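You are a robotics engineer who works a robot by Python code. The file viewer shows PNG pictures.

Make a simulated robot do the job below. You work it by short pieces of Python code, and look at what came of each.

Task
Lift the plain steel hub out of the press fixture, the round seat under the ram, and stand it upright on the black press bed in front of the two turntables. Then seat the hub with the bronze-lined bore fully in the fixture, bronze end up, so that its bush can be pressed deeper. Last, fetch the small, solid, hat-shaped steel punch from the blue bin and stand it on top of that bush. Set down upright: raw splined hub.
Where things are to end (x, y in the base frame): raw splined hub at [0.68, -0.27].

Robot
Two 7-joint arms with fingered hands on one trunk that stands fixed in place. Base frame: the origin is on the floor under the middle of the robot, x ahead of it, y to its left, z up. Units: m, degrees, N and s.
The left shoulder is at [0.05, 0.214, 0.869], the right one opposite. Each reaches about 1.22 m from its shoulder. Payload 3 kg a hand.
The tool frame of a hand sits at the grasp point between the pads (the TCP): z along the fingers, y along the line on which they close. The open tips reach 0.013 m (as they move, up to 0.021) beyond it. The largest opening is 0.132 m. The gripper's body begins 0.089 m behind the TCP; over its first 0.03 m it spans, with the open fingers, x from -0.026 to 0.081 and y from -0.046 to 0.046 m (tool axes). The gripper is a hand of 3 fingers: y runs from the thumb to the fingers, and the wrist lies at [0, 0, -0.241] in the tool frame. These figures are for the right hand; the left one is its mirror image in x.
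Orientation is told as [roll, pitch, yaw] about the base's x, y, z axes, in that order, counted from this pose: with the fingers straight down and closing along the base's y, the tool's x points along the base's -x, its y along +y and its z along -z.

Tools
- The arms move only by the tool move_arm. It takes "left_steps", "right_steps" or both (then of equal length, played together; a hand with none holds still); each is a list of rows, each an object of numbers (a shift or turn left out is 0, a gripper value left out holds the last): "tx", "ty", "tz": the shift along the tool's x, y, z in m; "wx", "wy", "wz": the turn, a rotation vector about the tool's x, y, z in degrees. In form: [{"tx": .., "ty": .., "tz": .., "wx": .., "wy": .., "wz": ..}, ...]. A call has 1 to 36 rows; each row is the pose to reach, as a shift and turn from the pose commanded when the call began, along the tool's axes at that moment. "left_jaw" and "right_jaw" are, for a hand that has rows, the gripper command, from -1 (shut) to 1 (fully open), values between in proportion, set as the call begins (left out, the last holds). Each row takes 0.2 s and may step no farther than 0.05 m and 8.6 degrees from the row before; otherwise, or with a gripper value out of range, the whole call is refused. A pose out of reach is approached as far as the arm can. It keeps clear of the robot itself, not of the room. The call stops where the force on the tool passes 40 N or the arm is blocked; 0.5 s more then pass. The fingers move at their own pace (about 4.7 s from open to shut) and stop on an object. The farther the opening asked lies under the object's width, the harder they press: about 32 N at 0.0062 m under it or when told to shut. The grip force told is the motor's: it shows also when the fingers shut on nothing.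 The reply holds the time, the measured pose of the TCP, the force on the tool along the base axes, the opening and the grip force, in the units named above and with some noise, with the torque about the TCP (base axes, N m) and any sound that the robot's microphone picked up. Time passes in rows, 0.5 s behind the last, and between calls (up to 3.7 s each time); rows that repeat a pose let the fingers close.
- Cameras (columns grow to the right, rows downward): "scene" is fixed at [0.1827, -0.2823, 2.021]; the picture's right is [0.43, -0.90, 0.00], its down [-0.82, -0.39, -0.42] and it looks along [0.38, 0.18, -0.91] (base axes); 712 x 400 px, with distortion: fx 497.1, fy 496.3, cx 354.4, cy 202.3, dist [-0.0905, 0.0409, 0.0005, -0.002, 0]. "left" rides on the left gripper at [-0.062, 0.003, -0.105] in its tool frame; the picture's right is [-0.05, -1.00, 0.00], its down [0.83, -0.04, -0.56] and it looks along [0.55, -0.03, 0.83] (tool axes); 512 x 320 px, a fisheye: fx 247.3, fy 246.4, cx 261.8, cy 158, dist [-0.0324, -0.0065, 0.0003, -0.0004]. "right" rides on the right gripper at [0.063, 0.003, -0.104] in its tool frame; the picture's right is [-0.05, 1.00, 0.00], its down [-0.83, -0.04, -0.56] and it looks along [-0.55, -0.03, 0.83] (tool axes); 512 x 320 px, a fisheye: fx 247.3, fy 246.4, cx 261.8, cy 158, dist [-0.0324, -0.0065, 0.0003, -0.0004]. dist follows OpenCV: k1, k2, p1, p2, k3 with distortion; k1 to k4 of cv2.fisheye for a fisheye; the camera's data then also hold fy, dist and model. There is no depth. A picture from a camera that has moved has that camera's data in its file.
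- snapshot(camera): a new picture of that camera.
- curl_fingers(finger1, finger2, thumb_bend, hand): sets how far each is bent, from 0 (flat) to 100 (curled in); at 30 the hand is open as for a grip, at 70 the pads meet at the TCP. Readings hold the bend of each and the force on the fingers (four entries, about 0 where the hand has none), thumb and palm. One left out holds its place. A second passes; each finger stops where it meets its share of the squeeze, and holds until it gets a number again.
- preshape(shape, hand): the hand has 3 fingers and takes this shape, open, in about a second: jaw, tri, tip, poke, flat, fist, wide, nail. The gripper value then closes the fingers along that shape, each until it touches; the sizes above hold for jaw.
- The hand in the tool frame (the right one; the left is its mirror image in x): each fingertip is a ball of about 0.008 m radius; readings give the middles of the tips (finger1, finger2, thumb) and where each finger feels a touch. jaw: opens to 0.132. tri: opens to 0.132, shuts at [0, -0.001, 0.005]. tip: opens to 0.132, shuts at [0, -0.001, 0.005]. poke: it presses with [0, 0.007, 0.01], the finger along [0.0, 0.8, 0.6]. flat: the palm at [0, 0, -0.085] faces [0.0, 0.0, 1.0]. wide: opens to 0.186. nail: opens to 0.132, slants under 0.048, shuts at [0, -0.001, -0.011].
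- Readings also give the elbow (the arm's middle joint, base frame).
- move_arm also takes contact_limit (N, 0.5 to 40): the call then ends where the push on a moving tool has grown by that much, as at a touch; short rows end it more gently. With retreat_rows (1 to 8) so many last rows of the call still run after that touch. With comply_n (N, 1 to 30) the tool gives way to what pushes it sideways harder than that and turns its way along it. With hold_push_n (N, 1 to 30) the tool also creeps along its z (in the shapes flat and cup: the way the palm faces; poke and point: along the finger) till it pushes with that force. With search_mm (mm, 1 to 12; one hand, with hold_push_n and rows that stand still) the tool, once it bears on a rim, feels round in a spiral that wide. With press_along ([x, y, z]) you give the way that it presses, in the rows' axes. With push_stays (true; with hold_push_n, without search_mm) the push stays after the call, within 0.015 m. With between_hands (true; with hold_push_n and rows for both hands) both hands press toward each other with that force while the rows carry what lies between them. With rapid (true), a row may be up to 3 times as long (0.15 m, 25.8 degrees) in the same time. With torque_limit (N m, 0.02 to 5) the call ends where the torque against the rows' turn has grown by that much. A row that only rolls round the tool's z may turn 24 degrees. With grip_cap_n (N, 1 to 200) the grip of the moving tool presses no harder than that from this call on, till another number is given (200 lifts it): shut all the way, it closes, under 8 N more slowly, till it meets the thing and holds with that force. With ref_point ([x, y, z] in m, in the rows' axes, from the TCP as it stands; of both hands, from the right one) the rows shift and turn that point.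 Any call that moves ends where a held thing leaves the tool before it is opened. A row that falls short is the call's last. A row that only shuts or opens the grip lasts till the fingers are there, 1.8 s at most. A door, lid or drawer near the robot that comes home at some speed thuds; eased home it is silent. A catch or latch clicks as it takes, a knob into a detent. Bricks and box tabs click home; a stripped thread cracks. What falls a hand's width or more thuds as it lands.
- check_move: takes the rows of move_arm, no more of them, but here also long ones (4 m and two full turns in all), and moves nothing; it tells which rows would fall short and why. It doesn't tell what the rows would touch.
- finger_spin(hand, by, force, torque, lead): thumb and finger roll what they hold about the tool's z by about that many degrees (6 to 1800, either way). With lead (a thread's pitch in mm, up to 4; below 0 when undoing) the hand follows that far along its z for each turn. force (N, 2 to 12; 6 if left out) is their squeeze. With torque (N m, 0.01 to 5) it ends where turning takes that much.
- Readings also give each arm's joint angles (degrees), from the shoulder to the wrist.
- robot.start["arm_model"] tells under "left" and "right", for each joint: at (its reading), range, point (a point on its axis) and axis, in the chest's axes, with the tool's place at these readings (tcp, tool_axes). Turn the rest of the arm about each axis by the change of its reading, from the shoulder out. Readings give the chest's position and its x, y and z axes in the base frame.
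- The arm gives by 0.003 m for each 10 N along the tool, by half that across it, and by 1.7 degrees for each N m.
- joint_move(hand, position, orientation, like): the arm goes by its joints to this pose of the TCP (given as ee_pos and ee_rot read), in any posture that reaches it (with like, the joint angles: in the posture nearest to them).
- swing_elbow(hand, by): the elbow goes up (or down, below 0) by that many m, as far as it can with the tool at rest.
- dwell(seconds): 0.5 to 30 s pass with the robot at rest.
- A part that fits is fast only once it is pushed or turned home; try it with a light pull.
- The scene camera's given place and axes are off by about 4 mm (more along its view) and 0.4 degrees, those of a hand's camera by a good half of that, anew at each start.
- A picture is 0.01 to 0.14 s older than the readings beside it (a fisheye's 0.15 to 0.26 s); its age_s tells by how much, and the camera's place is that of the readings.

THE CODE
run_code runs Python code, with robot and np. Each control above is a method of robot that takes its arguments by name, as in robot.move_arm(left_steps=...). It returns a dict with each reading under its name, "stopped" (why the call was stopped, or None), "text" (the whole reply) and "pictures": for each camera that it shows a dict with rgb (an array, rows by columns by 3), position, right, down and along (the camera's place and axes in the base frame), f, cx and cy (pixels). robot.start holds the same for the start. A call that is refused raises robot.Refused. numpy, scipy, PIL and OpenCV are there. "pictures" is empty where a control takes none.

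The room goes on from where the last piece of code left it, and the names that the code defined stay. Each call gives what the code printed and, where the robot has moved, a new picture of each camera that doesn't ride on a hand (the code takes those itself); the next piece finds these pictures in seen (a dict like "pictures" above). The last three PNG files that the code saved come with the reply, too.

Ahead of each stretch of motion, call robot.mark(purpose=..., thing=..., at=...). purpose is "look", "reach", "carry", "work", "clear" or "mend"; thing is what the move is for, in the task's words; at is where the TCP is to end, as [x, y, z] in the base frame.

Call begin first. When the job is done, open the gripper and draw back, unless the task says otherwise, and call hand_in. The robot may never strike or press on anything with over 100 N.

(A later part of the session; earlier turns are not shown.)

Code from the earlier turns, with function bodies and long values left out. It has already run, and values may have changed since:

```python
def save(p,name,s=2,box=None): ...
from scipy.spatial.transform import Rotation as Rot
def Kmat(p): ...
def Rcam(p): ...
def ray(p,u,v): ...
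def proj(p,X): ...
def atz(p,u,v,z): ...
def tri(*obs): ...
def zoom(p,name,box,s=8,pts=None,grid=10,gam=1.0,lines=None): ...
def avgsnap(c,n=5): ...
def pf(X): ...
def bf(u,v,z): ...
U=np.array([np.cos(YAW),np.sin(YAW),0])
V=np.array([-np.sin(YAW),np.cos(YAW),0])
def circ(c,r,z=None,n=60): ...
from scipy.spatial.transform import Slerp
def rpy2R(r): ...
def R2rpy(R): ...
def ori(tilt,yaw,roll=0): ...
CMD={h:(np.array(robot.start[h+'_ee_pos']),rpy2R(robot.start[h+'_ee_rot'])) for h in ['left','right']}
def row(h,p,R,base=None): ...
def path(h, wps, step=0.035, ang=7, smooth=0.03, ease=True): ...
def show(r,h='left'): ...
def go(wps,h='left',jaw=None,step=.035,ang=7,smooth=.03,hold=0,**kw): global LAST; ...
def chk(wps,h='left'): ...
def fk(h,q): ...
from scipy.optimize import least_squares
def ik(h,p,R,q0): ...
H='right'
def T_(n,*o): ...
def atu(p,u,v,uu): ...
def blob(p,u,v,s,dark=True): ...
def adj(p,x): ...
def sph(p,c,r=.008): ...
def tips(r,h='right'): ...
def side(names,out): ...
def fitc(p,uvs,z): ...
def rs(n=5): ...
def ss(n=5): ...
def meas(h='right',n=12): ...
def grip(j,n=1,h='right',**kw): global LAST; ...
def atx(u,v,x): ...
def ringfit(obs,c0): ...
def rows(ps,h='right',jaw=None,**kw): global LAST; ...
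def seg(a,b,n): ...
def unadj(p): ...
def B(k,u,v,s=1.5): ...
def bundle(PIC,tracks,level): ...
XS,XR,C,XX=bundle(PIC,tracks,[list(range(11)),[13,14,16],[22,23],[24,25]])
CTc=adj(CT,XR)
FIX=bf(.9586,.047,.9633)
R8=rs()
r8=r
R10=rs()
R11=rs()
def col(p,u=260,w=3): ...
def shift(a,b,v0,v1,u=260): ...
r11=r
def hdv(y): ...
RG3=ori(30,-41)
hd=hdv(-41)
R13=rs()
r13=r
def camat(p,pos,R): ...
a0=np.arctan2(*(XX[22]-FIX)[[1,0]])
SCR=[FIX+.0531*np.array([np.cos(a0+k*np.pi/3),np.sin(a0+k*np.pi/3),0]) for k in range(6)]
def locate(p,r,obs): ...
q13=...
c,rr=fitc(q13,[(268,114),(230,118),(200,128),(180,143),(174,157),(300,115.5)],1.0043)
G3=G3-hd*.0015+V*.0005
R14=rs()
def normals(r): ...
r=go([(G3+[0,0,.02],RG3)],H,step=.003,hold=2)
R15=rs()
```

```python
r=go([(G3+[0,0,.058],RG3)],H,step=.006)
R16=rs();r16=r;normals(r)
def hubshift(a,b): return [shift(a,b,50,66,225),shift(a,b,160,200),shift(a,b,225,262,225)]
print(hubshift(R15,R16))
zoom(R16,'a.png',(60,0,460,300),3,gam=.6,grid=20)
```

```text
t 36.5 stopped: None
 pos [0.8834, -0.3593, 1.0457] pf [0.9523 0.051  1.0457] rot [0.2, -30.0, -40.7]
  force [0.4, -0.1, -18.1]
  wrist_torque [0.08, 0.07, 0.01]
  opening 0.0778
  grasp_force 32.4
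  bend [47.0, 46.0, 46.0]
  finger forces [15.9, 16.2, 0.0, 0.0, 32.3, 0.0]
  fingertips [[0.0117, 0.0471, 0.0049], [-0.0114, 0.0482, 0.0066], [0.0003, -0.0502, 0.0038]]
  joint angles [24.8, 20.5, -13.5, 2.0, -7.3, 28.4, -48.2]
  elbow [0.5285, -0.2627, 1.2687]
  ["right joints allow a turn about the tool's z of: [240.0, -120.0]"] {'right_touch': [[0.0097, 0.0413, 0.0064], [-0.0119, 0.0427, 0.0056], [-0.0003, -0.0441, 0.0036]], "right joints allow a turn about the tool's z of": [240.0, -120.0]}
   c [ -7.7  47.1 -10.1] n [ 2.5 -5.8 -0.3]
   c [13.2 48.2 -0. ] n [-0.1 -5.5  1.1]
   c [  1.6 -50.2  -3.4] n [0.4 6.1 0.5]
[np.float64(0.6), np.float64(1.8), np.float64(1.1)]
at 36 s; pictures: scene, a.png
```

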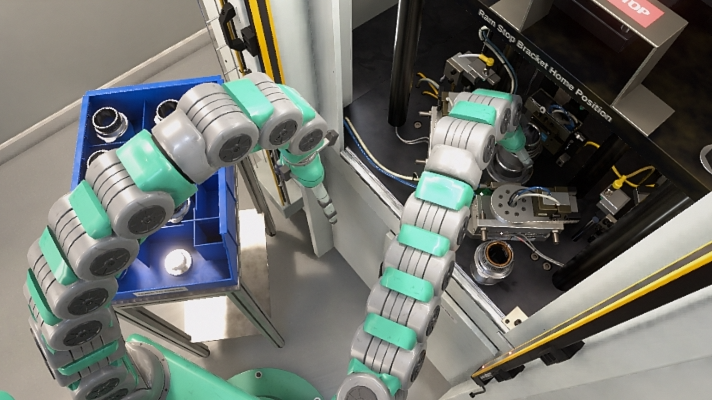

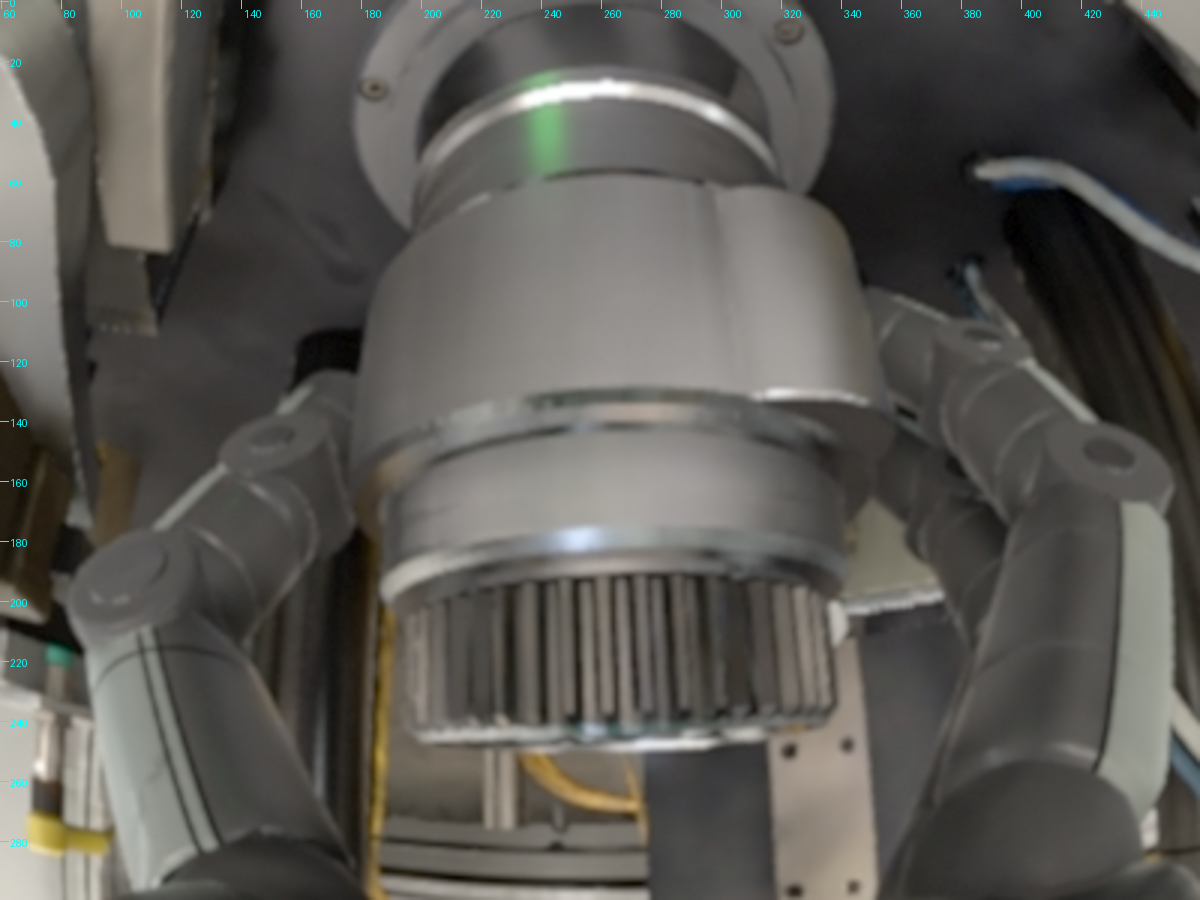

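```python
S0c=C['S0'];ZB=.9157
print('edge',[pf(atz(S0c,*uv,ZB)).round(3) for uv in [(346,148),(440,245),(487,298)]],[pf(atz(C['R0'],*uv,ZB)).round(3) for uv in [(270,160.5),(378,160)]])
print('screw',pf(atz(S0c,436,219.5,ZB)))
for uv in [(262,27),(250,21.5),(225,22),(266,40)]:print('plateR top',pf(atz(C['R1'],*uv,.946)))
for uv in [(459.5,211),(459.5,222),(472,234)]:print('plateR top S',pf(atz(S0c,*uv,.946)))
for uv in [(298,27),(310,22),(330,23)]:print('plateL base',pf(atz(C['R1'],*uv,ZB)))
tg=np.array([.68,-.27,ZB])
zoom(S0c,'a.png',(395,170,500,270),10,gam=.6,lines=[proj(S0c,circ(tg,.038)),proj(S0c,circ(tg,.044,ZB+.03))])
# hub pose in the tool frame from its near edges
q16,_=locate(R16,r16,[(SCR[0],blob(R16,322.5,10,1.5)),(SCR[2],blob(R16,184,29,1.5))])
def nearz(p,u,v,c,rr):
    o,d=ray(p,u,v);oo=(o-c)[:2];dd=d[:2];A=dd@dd;Bq=oo@dd;t=(-Bq-np.sign(rr)*np.sqrt(Bq*Bq-A*(oo@oo-rr*rr)))/A;return (o+t*d)[2]
print([nearz(q13,265,v,c,rr).round(4) for v,rr in [(50,.0442),(114,.0442),(164,.037),(180,.032),(228,.032),(250.5,-.031)]])
print(ringfit([(q16,[(260,22),(225,31),(295,31),(203,50),(316,50),(197,66)])],[*FIX[:2],.99,.038]))
for z in [.98,.985,.99,.995]:
    cc,rr=fitc(q16,[(260,22),(225,31),(295,31),(203,50),(316,50),(197,66)],z);print(z,pf(cc),rr)
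for z in [.955,.96]:
    cc,rr=fitc(q16,[(260,1),(225,10),(203,30),(199,45),(295,8),(313,30),(314,42)],z);print('bore',z,pf(cc),rr)
zoom(R16,'b.png',(165,0,350,100),8,gam=.6)
```

```text
edge [array([0.692, 0.357, 0.916]), array([0.697, 0.009, 0.916]), array([ 0.692, -0.153,  0.916])] [array([ 0.698, -0.199,  0.916]), array([0.7  , 0.03 , 0.916])]
screw [0.7344 0.0626 0.9157]
plateR top [0.773  0.0304 0.946 ]
plateR top [0.7606 0.0132 0.946 ]
plateR top [ 0.7572 -0.0238  0.946 ]
plateR top [0.801  0.0355 0.946 ]
plateR top S [0.7805 0.0365 0.946 ]
plateR top S [0.7607 0.0162 0.946 ]
plateR top S [ 0.7621 -0.0241  0.946 ]
plateL base [0.7978 0.0906 0.9157]
plateL base [0.7862 0.1101 0.9157]
plateL base [0.7866 0.1447 0.9157]
TCP by picture [0.9562 0.0492 1.0438] minus reading [ 0.0039 -0.0018 -0.0019] [-0.1065  0.0742  0.2249] res [-0.  -1.   0.3  1. ]
[np.float64(0.9705), np.float64(1.0043), np.float64(1.0189), np.float64(1.0225), np.float64(1.0388), np.float64(1.0408)]
[0.8529 0.0794 1.1072] r 0.0 rms 0.0
[ 0.8055 -0.2913  1.1072  0.    ]
0.98 [0.9696 0.0437 0.98  ] 0.04354549297866736
0.985 [0.9651 0.0451 0.985 ] 0.041834204648547584
0.99 [0.9605 0.0465 0.99  ] 0.04012291631842772
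0.995 [0.9559 0.0479 0.995 ] 0.03841162798828681
bore 0.955 [0.967 0.044 0.955] 0.044390599947104536
bore 0.96 [0.9632 0.0452 0.96  ] 0.04293259044712369
at 36 s; pictures: a.png, b.png
```

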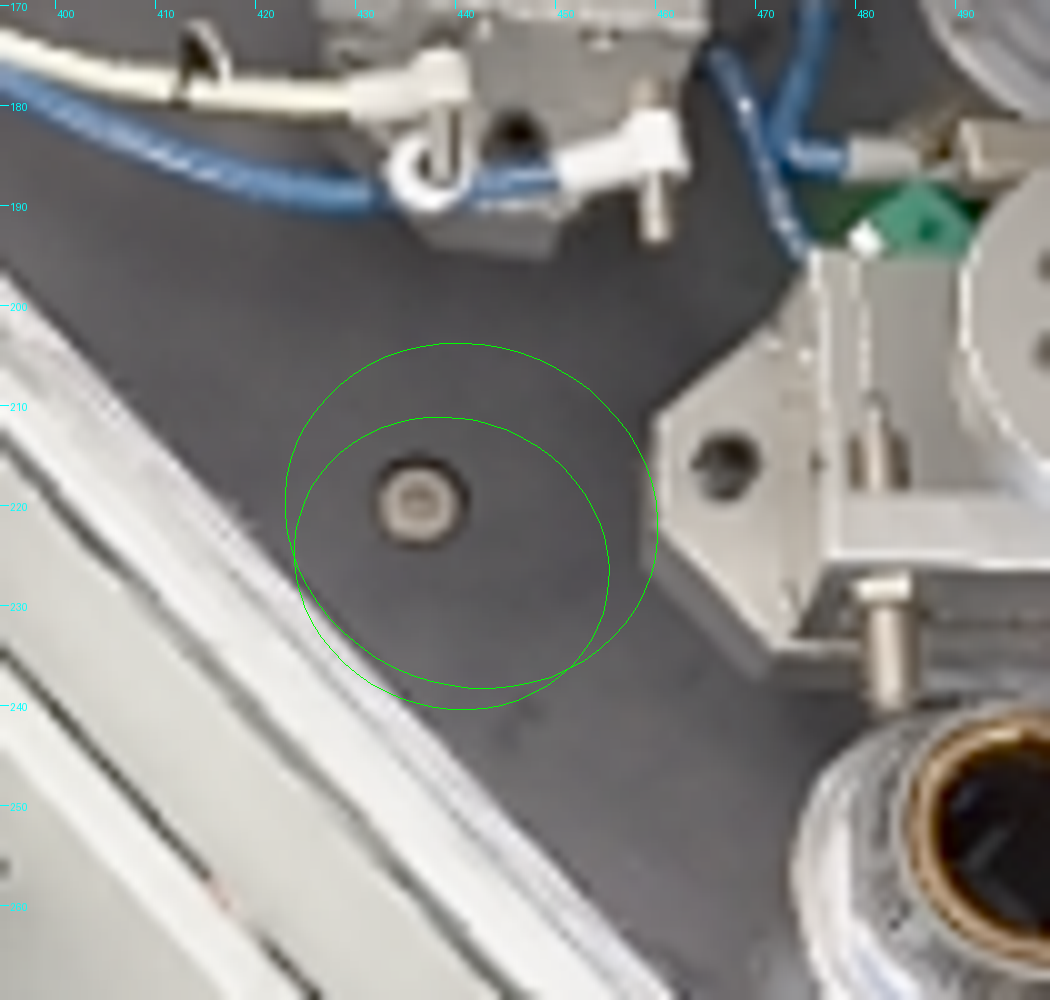

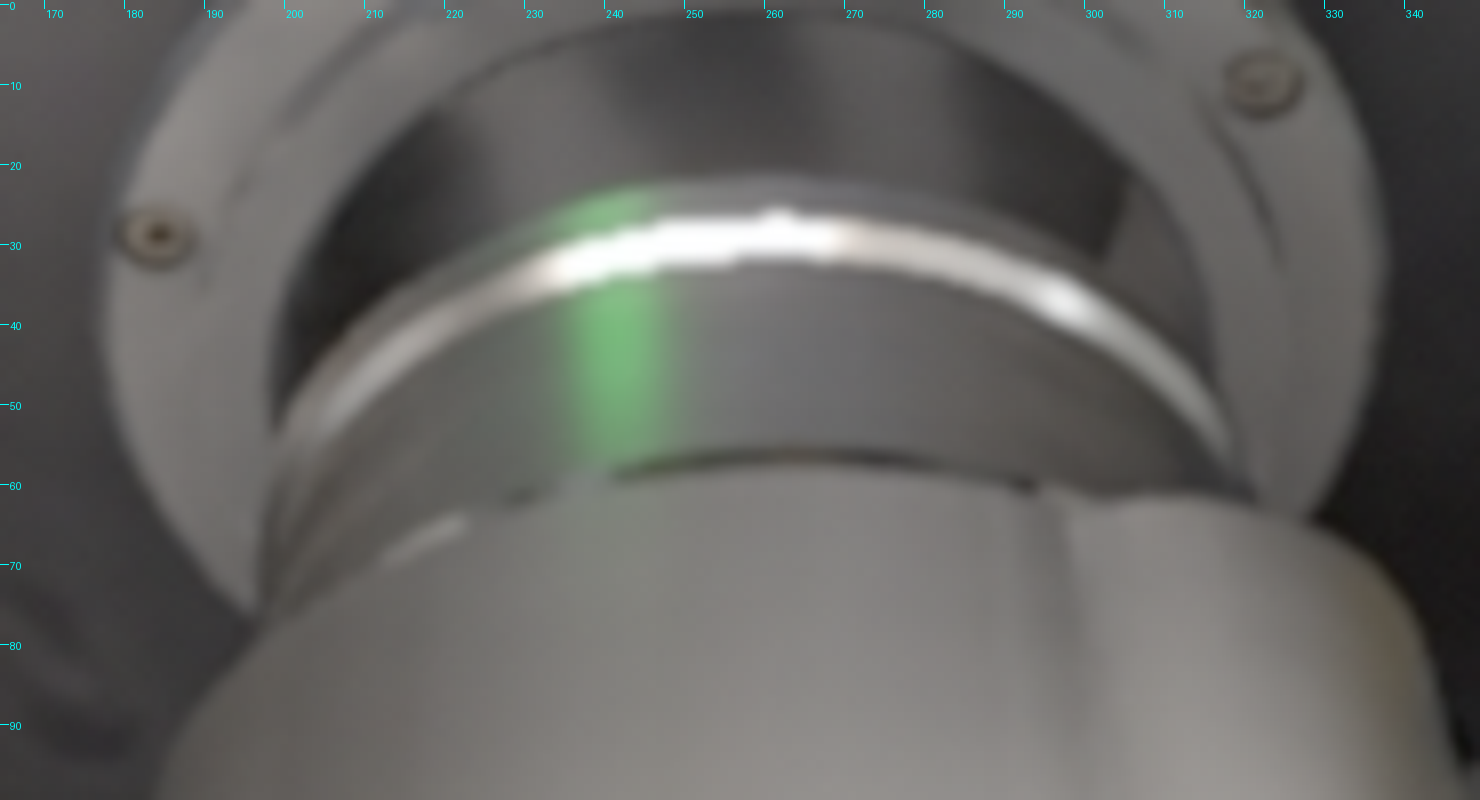

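```python
def spath(wps,n,h='right',smooth=.03,ramp=3):
    pts=[CMD[h]]+[(np.array(p,float),R) for p,R in wps];Ps=np.array([p for p,_ in pts])
    L=np.r_[0,np.cumsum(np.maximum(np.linalg.norm(np.diff(Ps,axis=0),axis=1),1e-4))];T=L[-1]
    sl=Slerp(L,Rot.from_matrix([R for _,R in pts]));pos=lambda s:np.array([np.interp(s,L,Ps[:,i]) for i in range(3)])
    i=np.arange(n);w=np.minimum(1,np.minimum(i+1,n-i)/(ramp+1));out=[]
    for s in np.minimum(np.cumsum(w)/w.sum()*T,T):
        rr=min(smooth,s,T-s);out.append((np.mean([pos(x) for x in np.linspace(s-rr,s+rr,15)],0),sl(s).as_matrix()))
    return out
RP=ori(24,-23);SP=bf(.731,.059,ZB);PP=SP-hdv(-23)*.005
ps=spath([(bf(.94,.06,1.092),ori(30,-40)),(bf(.905,.064,1.112),ori(30,-37)),(bf(.80,.062,1.112),ori(27,-30)),(PP+[0,0,.17],ori(25,-25)),(PP+[0,0,.095],RP)],20,smooth=.025)
chk(ps,H)
r=rows(ps)
R17=rs();r17=r;normals(r);S17=ss()
print(hubshift(R16,R17))
zoom(R17,'a.png',(60,0,460,300),4,gam=.6,grid=20)
```

```text
every row is in reach
right fingertips at the last pose, as now bent (base frame): [[0.692, -0.21, 1.0], [0.714, -0.217, 1.009], [0.665, -0.303, 1.006]]
t 40.8 stopped: None
 pos [0.6826, -0.256, 1.0083] pf [0.7266 0.059  1.0083] rot [-0.1, -23.9, -23.0]
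  force [-0.5, 0.2, -17.7]
  wrist_torque [0.09, 0.12, 0.01]
  opening 0.0779
  grasp_force 32.1
  bend [47.0, 46.0, 46.0]
  finger forces [15.8, 16.4, 0.0, 0.0, 32.4, 0.1]
  fingertips [[0.0117, 0.0471, 0.0049], [-0.0114, 0.0482, 0.0066], [0.0003, -0.0502, 0.0038]]
  joint angles [10.0, 6.8, -11.1, 22.9, 15.4, 15.0, -73.6]
  elbow [0.3615, -0.1647, 1.3882]
  ["right joints allow a turn about the tool's z of: [260.0, -130.0]"] {'right_touch': [[0.0099, 0.0411, 0.007], [-0.0114, 0.0437, 0.0067], [-0.0005, -0.0445, 0.0041]], "right joints allow a turn about the tool's z of": [260.0, -130.0]}
   c [ -7.7  47.1 -10.1] n [ 2.6 -6.  -0.9]
   c [13.2 48.2 -0. ] n [ 0.1 -4.5 -0.1]
   c [  1.6 -50.2  -3.4] n [0.8 5.7 0.1]
[np.float64(3.8), np.float64(2.2), np.float64(1.0)]
at 41 s; pictures: scene, a.png
```

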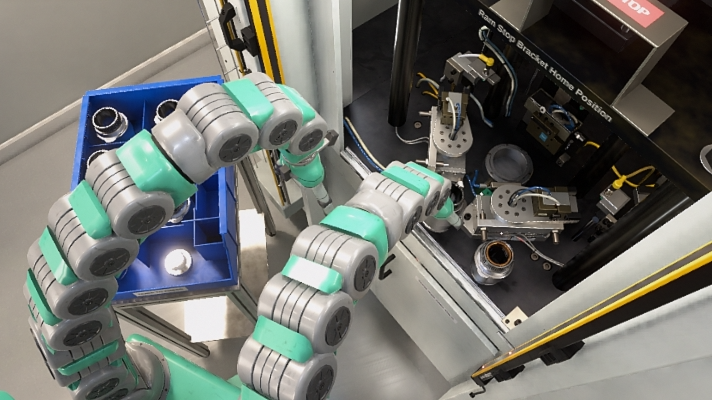

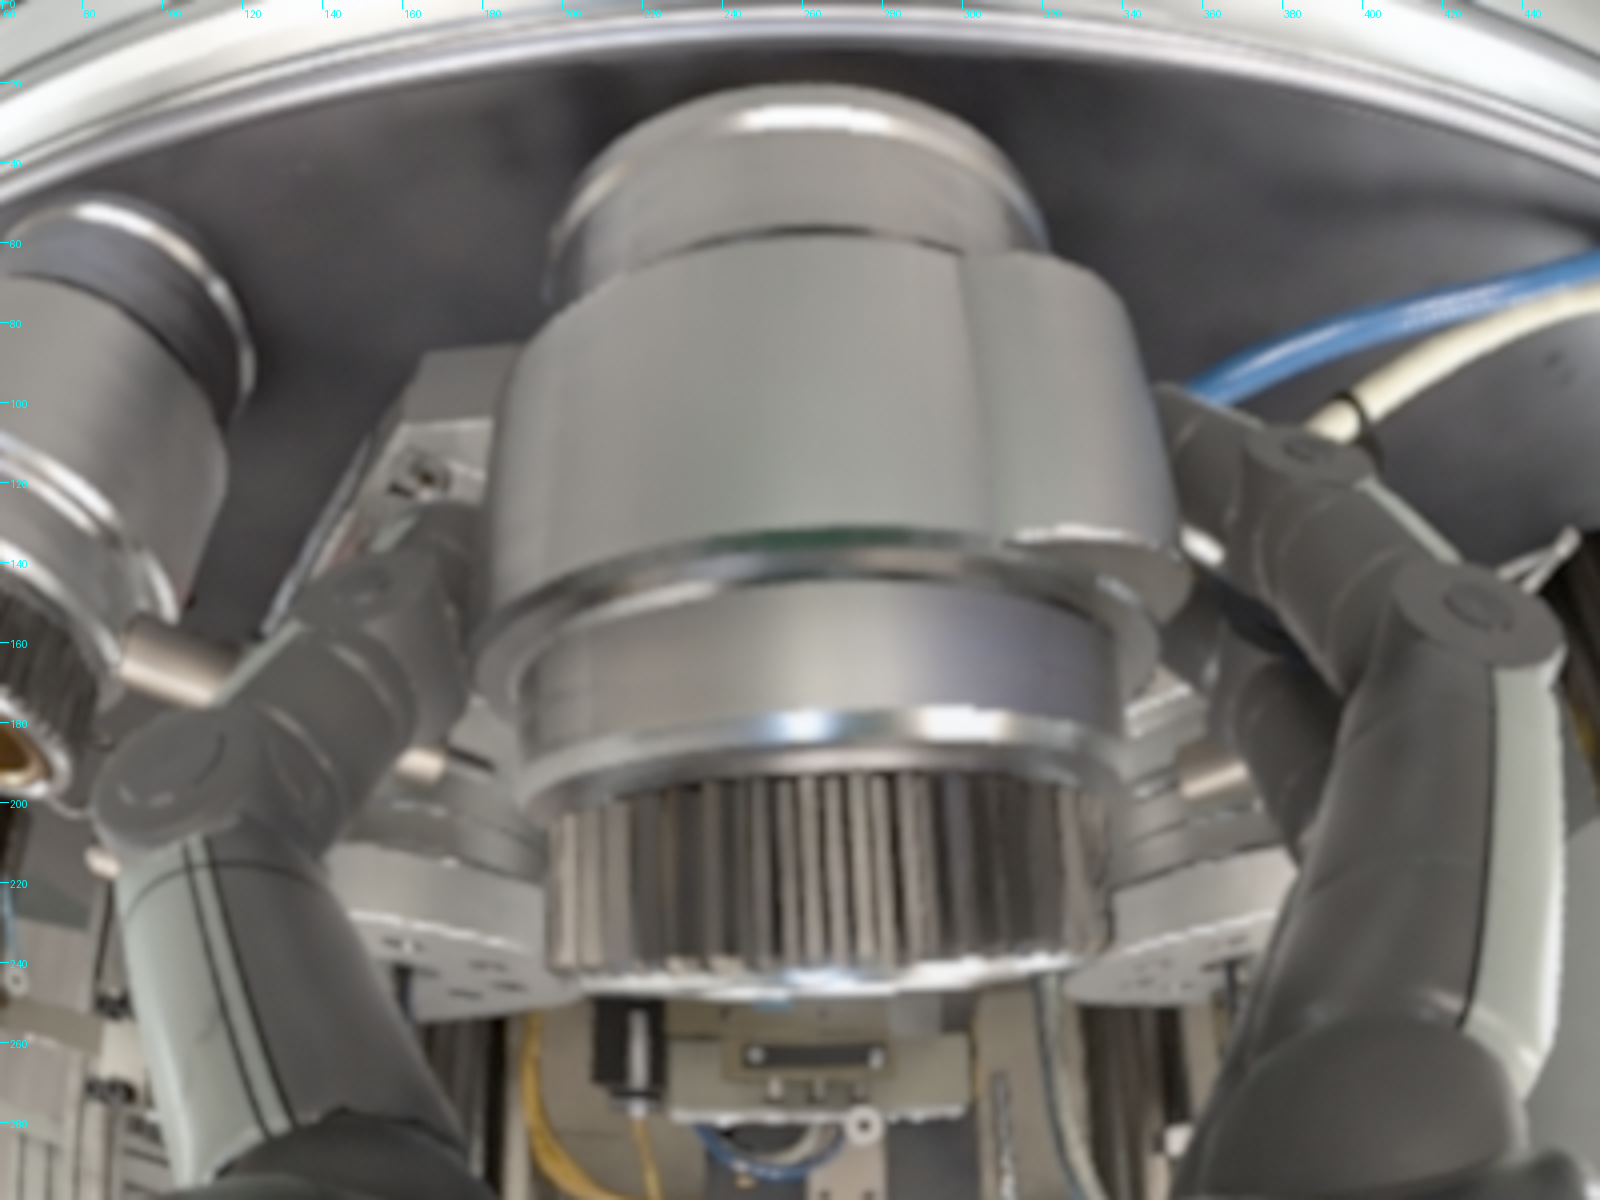

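```python
q17,_=locate(R17,r17,[(XX[11],blob(R17,275.3,280.5,1.2)),(XX[24],(248.2,263)),(XX[25],(278.7,263.3)),(atz(S0c,472,234,.946),(160,104.5)),(XX[2],(161,235.3)),(XX[1],(182,240.5)),(XX[0],(187,246))])
T_('corner',(q17,160,104.5),(S0c,472,234),(C['R1'],225,22))
print(pf(atz(q17,165,87,ZB)),pf(atz(q17,189,85,ZB)),'edge',pf(atz(q17,270,11,ZB)))
for z in [.95,.955,.96]:
    cc,rr=fitc(q17,[(262,20),(225,29),(297,30),(202,49),(318,52),(196,64)],z);print(z,pf(cc),rr)
cc,rr=fitc(q17,[(65,52),(85,47.5),(102,52),(116,67),(123,86),(121,101)],ZB);print('bronze base',pf(cc),rr)
zoom(S17,'a.png',(410,130,550,290),8,gam=.6)
zoom(R17,'b.png',(0,20,160,230),6,gam=.7)
```

```text
TCP by picture [0.7299 0.0581 1.0095] minus reading [ 0.0033 -0.0009  0.0012] [ 0.0542 -0.0955  0.2114] res [ 0.2 -0.1  0.1  0.2  0.7 -0.2  0.5  0.4 -0.4 -0.4 -0.6  0.2 -0.1 -0. ]
corner [ 0.6782 -0.346   0.9451] pf [ 0.7609 -0.0243  0.9451] [0.0012, 0.0014, 0.0025]
[ 0.7685 -0.0299  0.9157] [ 0.7688 -0.0063  0.9157] edge [0.7006 0.0651 0.9157]
0.95 [0.7359 0.0566 0.95  ] 0.04354994510270533
0.955 [0.732  0.0565 0.955 ] 0.04192461632346468
0.96 [0.728  0.0565 0.96  ] 0.04029928754422474
bronze base [ 0.746  -0.1128  0.9157] 0.04297993583889244
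at 41 s; pictures: a.png, b.png
```

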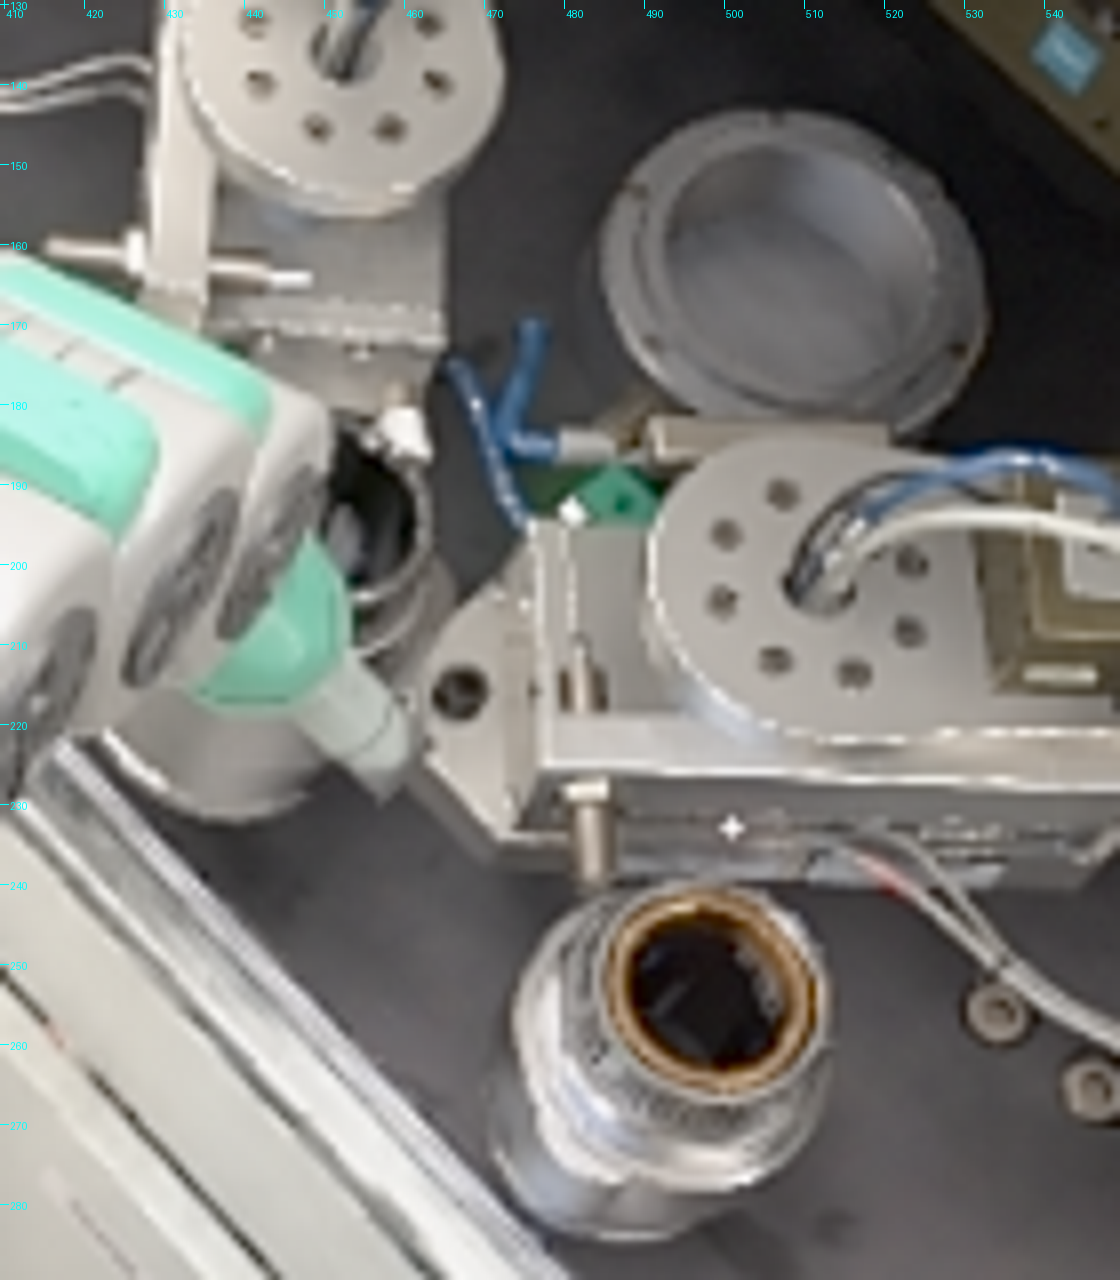

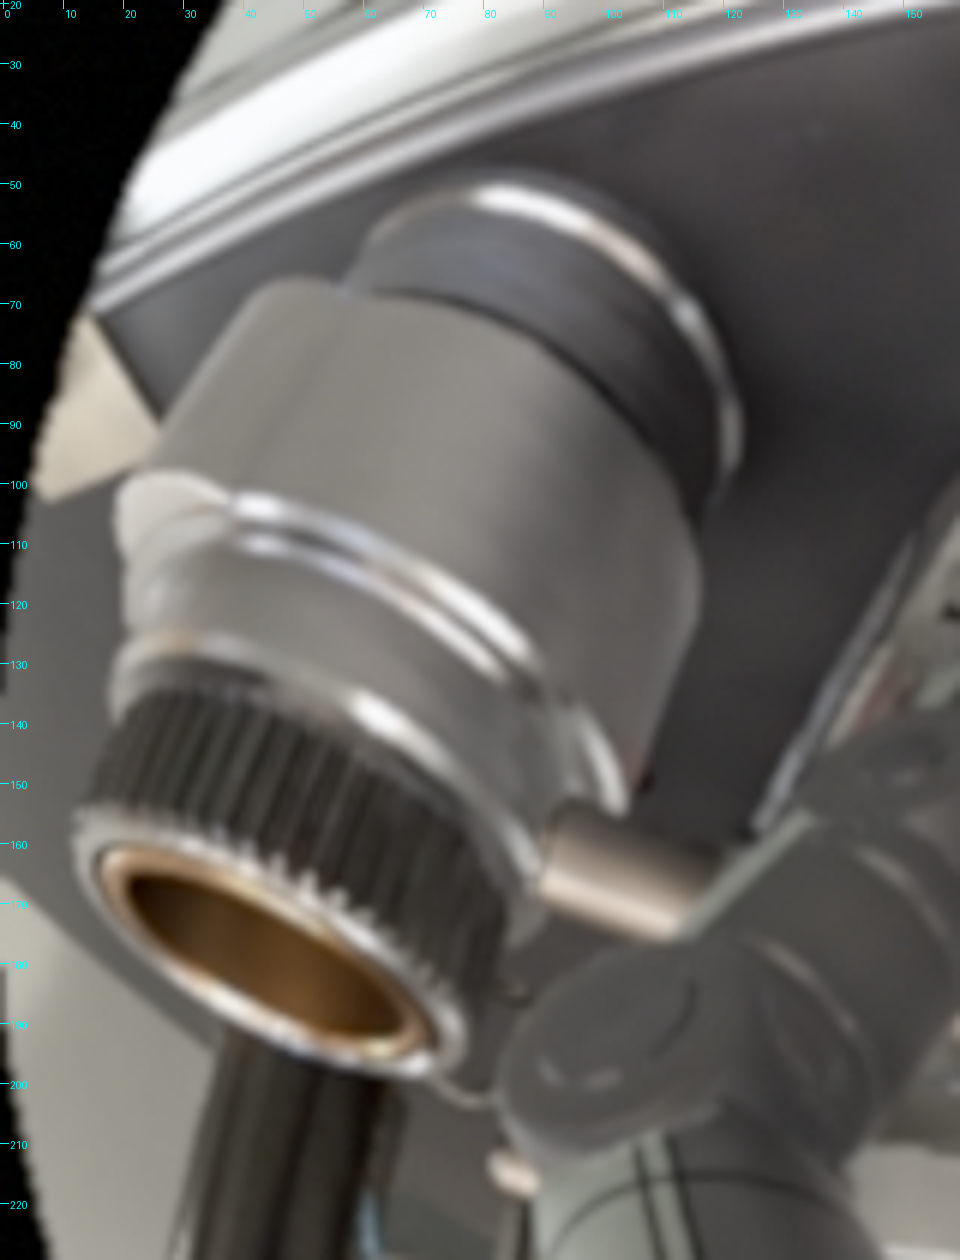

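```python
PP2=PP+U*.006+V*.002
r=go([(np.r_[PP2[:2],.995],RP),(np.r_[PP2[:2],.958],RP)],H,step=.005,smooth=.005,contact_limit=10)
R18=rs();r18=r;normals(r)
zoom(R18,'a.png',(60,0,460,300),4,gam=.6,grid=20)
```

```text
t 43.3 stopped: stopped in row 10 (right hand): the force on the tool changed by as much as was asked; the commanded pose now lies on the row's line, as far along as the tool got
 pos [0.6886, -0.2558, 0.9792] pf [0.732  0.0617 0.9792] rot [0.3, -24.4, -23.2]
  force [-0.9, -0.7, -12.9]
  wrist_torque [0.05, -0.03, -0.01]
  opening 0.0779
  grasp_force 32.1
  bend [48.0, 46.0, 46.0]
  finger forces [16.2, 16.5, 0.0, 0.1, 32.6, 0.1]
  fingertips [[0.0114, 0.0453, 0.0044], [-0.0114, 0.0482, 0.0066], [0.0003, -0.0502, 0.0038]]
  joint angles [9.1, 7.5, -10.8, 23.7, 15.2, 13.1, -73.4]
  elbow [0.3711, -0.1695, 1.3697]
  ["right joints allow a turn about the tool's z of: [260.0, -130.0]", "stopped in row 10 (right hand): the force on the tool changed by as much as was asked; the commanded pose now lies on the row's line, as far along as the tool got"] {'right_touch': [[0.0102, 0.0401, 0.0064], [-0.0127, 0.0429, 0.0061], [-0.0003, -0.0439, 0.0034]], "right joints allow a turn about the tool's z of": [260.0, -130.0]}
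   c [-7.7 45.3 -9.5] n [ 2.  -5.2 -1.1]
   c [13.2 48.2 -0. ] n [ 0.9 -5.3  1.1]
   c [  1.6 -50.2  -3.4] n [0.3 6.3 0.6]
at 43 s; pictures: scene, a.png
```

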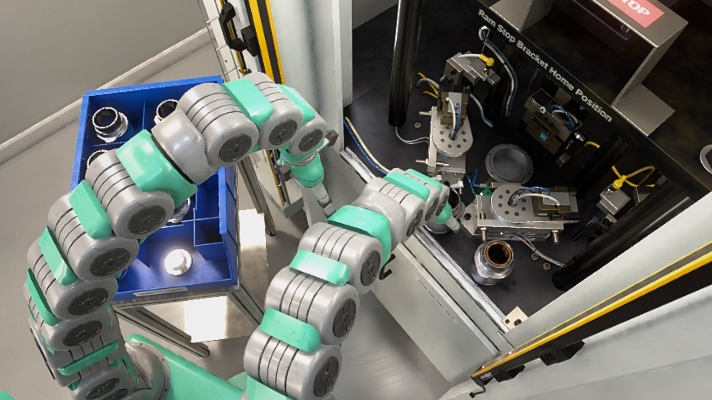

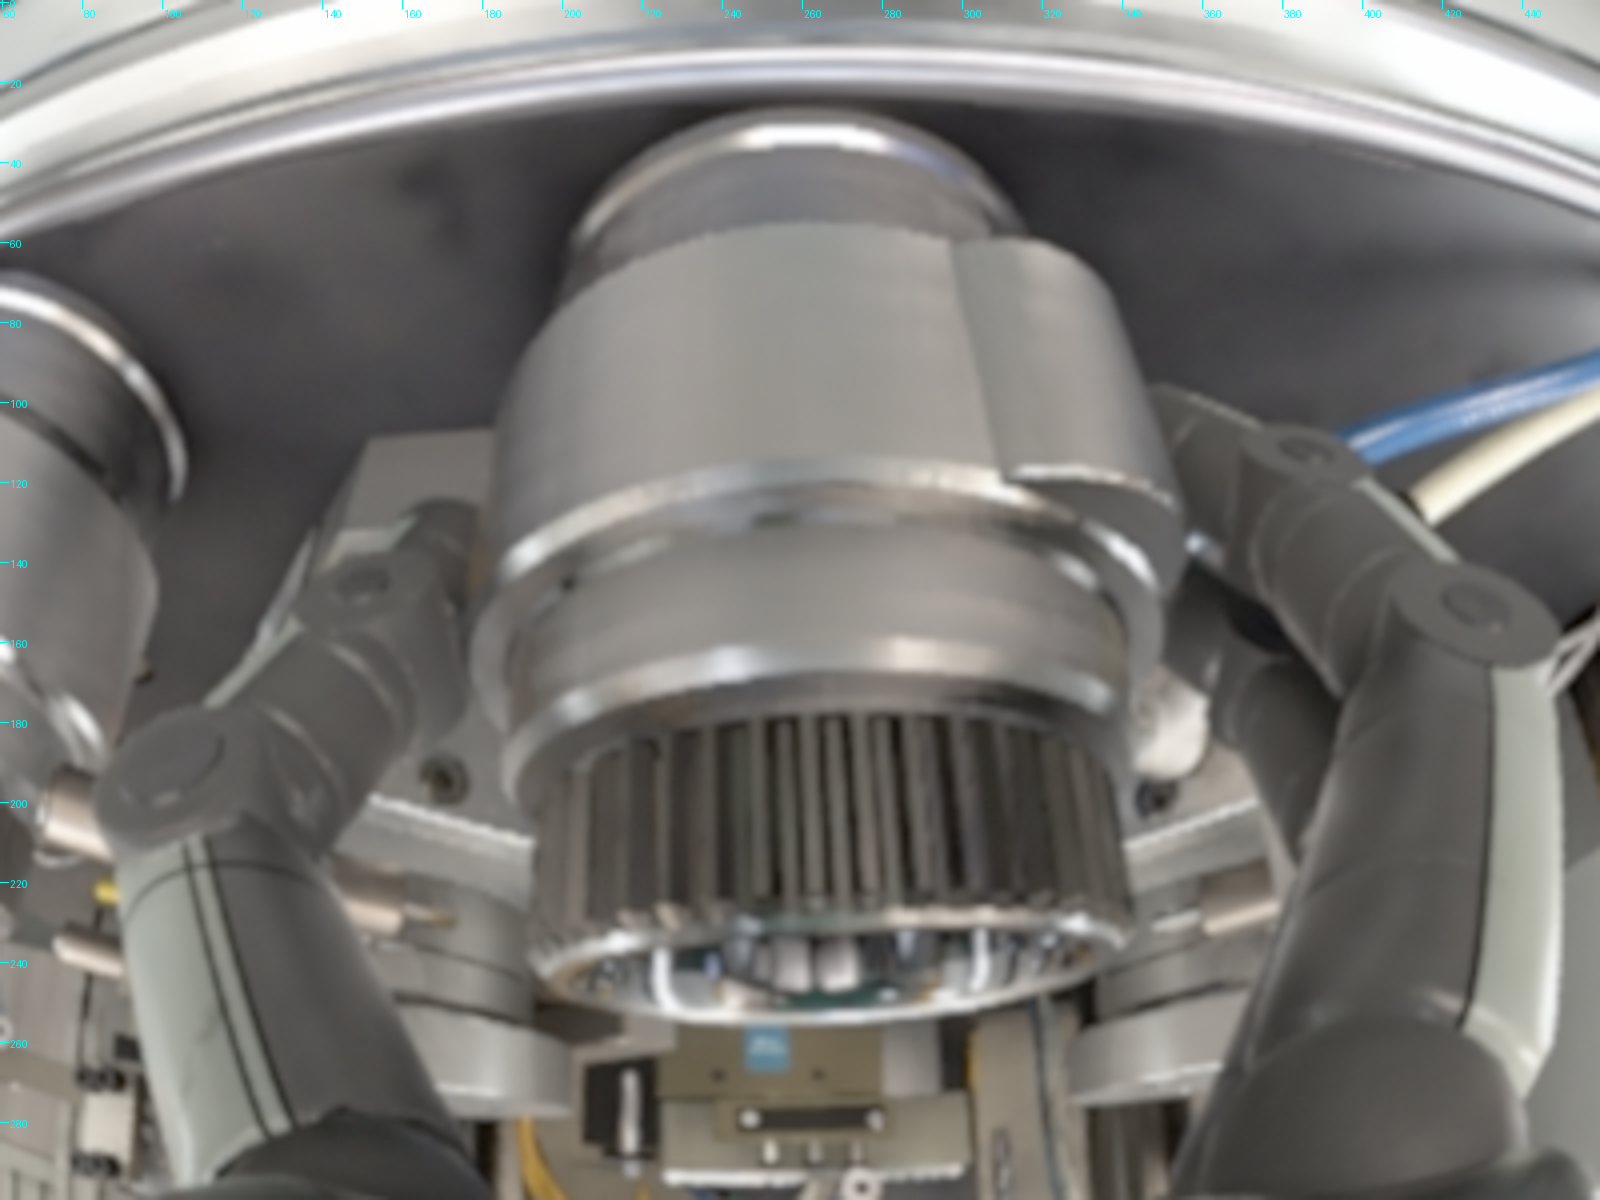

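```python
cb=T_('plate foot',(q17,165,87),(S0c,470.5,237.3))
q18,t18=locate(R18,r18,[(XX[11],blob(R18,274.5,296,1.2)),(XX[24],(246.7,278.7)),(XX[25],(278.3,279)),(atz(q17,165,87,ZB),(151.5,109))])
print(pf(CMD[H][0]))
def hubfit(p,rings,c0):
    # rings: list of (r, dz below top, pixels); unknown top centre and lean
    def f(x):
        n=np.array([x[3],x[4],1.]);n/=np.linalg.norm(n);e1=np.cross([0,1,0],n);e1/=np.linalg.norm(e1);e2=np.cross(n,e1);t=np.linspace(0,2*np.pi,1500);out=[]
        for rr,dz,uv in rings:
            Q=proj(p,x[:3]+n*dz+rr*(np.outer(np.cos(t),e1)+np.outer(np.sin(t),e2)))
            for w in uv:
                i=np.argmin(((Q[:-1]-w)**2).sum(1));d=Q[i+1]-Q[i];out.append((d[0]*(w[1]-Q[i,1])-d[1]*(w[0]-Q[i,0]))/np.hypot(*d))
        return np.array(out)
    s=least_squares(f,[*c0,0,0],x_scale=[.001]*3+[.01]*2,diff_step=None,loss='soft_l1');n=np.array([s.x[3],s.x[4],1.]);n/=np.linalg.norm(n)
    print('top',pf(s.x[:3]),'bottom',pf(s.x[:3]-.104*n),'lean u,v',np.degrees(pf(n)[:2]).round(1),'rms',np.std(s.fun).round(2));return s.x[:3],n
hubfit(q13,[(.0315,0,[(265,251),(235,250),(295,249)]),(.0442,-.036,[(268,114),(230,118),(200,128),(180,143),(174,157),(300,115.5)]),(.0442,-.0698,[(265,50),(230,55.5),(200,72),(300,54.5)])],[*FIX[:2],1.04])
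hubfit(q17,[(.0315,0,[(265,248)]),(.0442,-.036,[(268,131),(230,134.5),(200,144),(183,156),(178,168),(305,133),(349,162)]),(.0442,-.0698,[(265,58),(230,63),(200,76),(298,62)])],bf(.74,.058,1.06))
hubfit(q18,[(.0315,0,[(265,255.5),(225,254.5),(305,251.5),(200,248),(330,243)]),(.0442,-.036,[(268,113),(230,118),(200,129),(183,143),(176,160),(305,116.5),(350.5,155)]),(.0442,-.0698,[(265,54.5),(230,60),(200,76),(296,59)])],bf(.74,.058,1.03))
zoom(R18,'a.png',(130,0,390,150),6,gam=.5,grid=20)
S18=ss();zoom(S18,'b.png',(400,160,500,260),10,gam=.6)
```

```text
plate foot [ 0.6789 -0.3474  0.9244] pf [ 0.7622 -0.0253  0.9244] [0.0008, 0.0008]
TCP by picture [0.7328 0.0618 0.9789] minus reading [ 0.0008  0.0001 -0.0003] [-0.0344  0.0816  0.0849] res [-0.2 -0.2  0.2  0.4  0.3 -0.3 -0.1  0.1]
[0.732  0.0617 0.9792]
top [0.9608 0.0478 1.0408] bottom [0.9613 0.0476 0.9368] lean u,v [-0.3  0.1] rms 0.18
top [0.7435 0.0607 1.0596] bottom [0.7241 0.0535 0.9577] lean u,v [10.7  4. ] rms 1.54
top [0.7388 0.0633 1.0306] bottom [0.7354 0.0596 0.9267] lean u,v [1.9 2. ] rms 1.29
at 43 s; pictures: a.png, b.png
```

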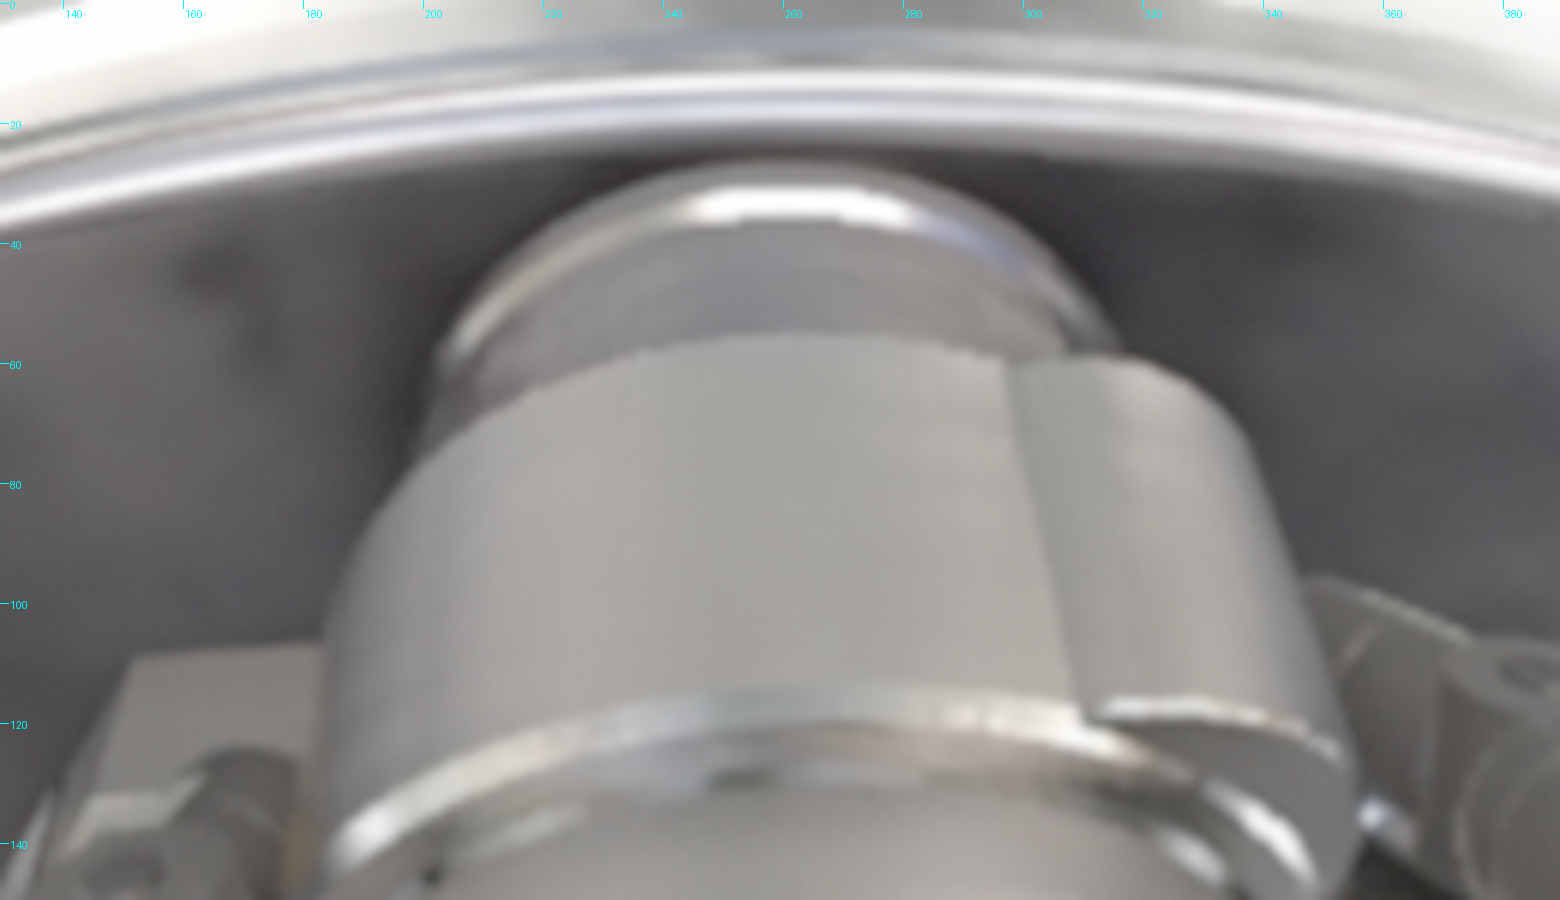

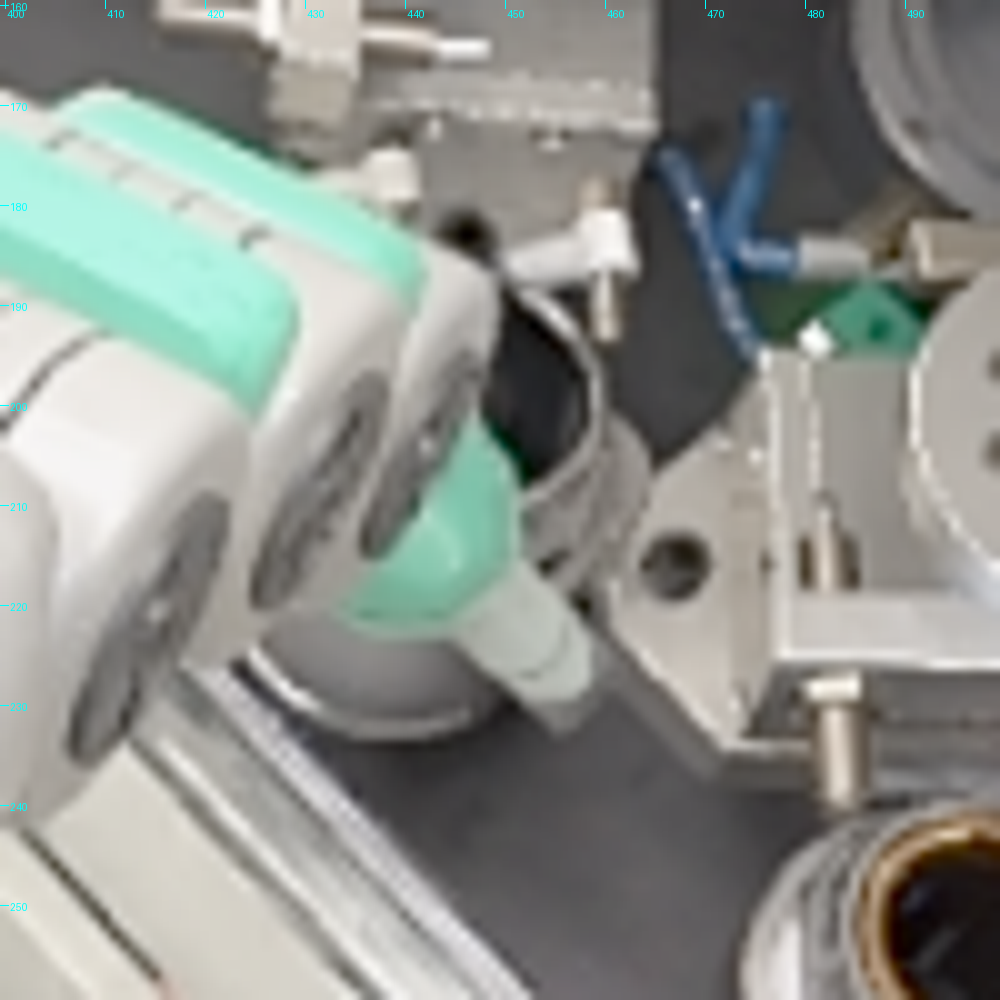

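```python
p0=CMD[H][0].copy();CMD[H]=(np.r_[PP2[:2],p0[2]],RP)
e=(CMD[H][0]-[0,0,.004],RP)
r=rows(seg(CMD[H],e,3)+[e]*2)
R19=rs();r19=r
zoom(R19,'a.png',(60,0,460,300),4,gam=.6,grid=20)
```

```text
t 44.3 stopped: None
 pos [0.6883, -0.2569, 0.9766] pf [0.7322 0.0606 0.9766] rot [0.3, -24.3, -23.2]
  force [-2.0, -1.9, -6.5]
  wrist_torque [0.2, -0.18, 0.01]
  opening 0.0776
  grasp_force 31.8
  bend [48.0, 46.0, 46.0]
  finger forces [15.3, 15.6, 0.0, 0.0, 33.6, 0.1]
  fingertips [[0.0114, 0.0453, 0.0044], [-0.0114, 0.0482, 0.0066], [0.0003, -0.0502, 0.0038]]
  joint angles [9.0, 7.5, -10.7, 23.7, 15.1, 13.1, -73.5]
  elbow [0.372, -0.1674, 1.3686]
  ["right joints allow a turn about the tool's z of: [260.0, -130.0]"] {'right_mean force': [-1.86, -1.79, -6.73], 'right_touch': [[0.0094, 0.0406, 0.0066], [-0.0121, 0.0436, 0.0046], [-0.0003, -0.0437, 0.0042]], "right joints allow a turn about the tool's z of": [260.0, -130.0]}
at 44 s; pictures: scene, a.png
```

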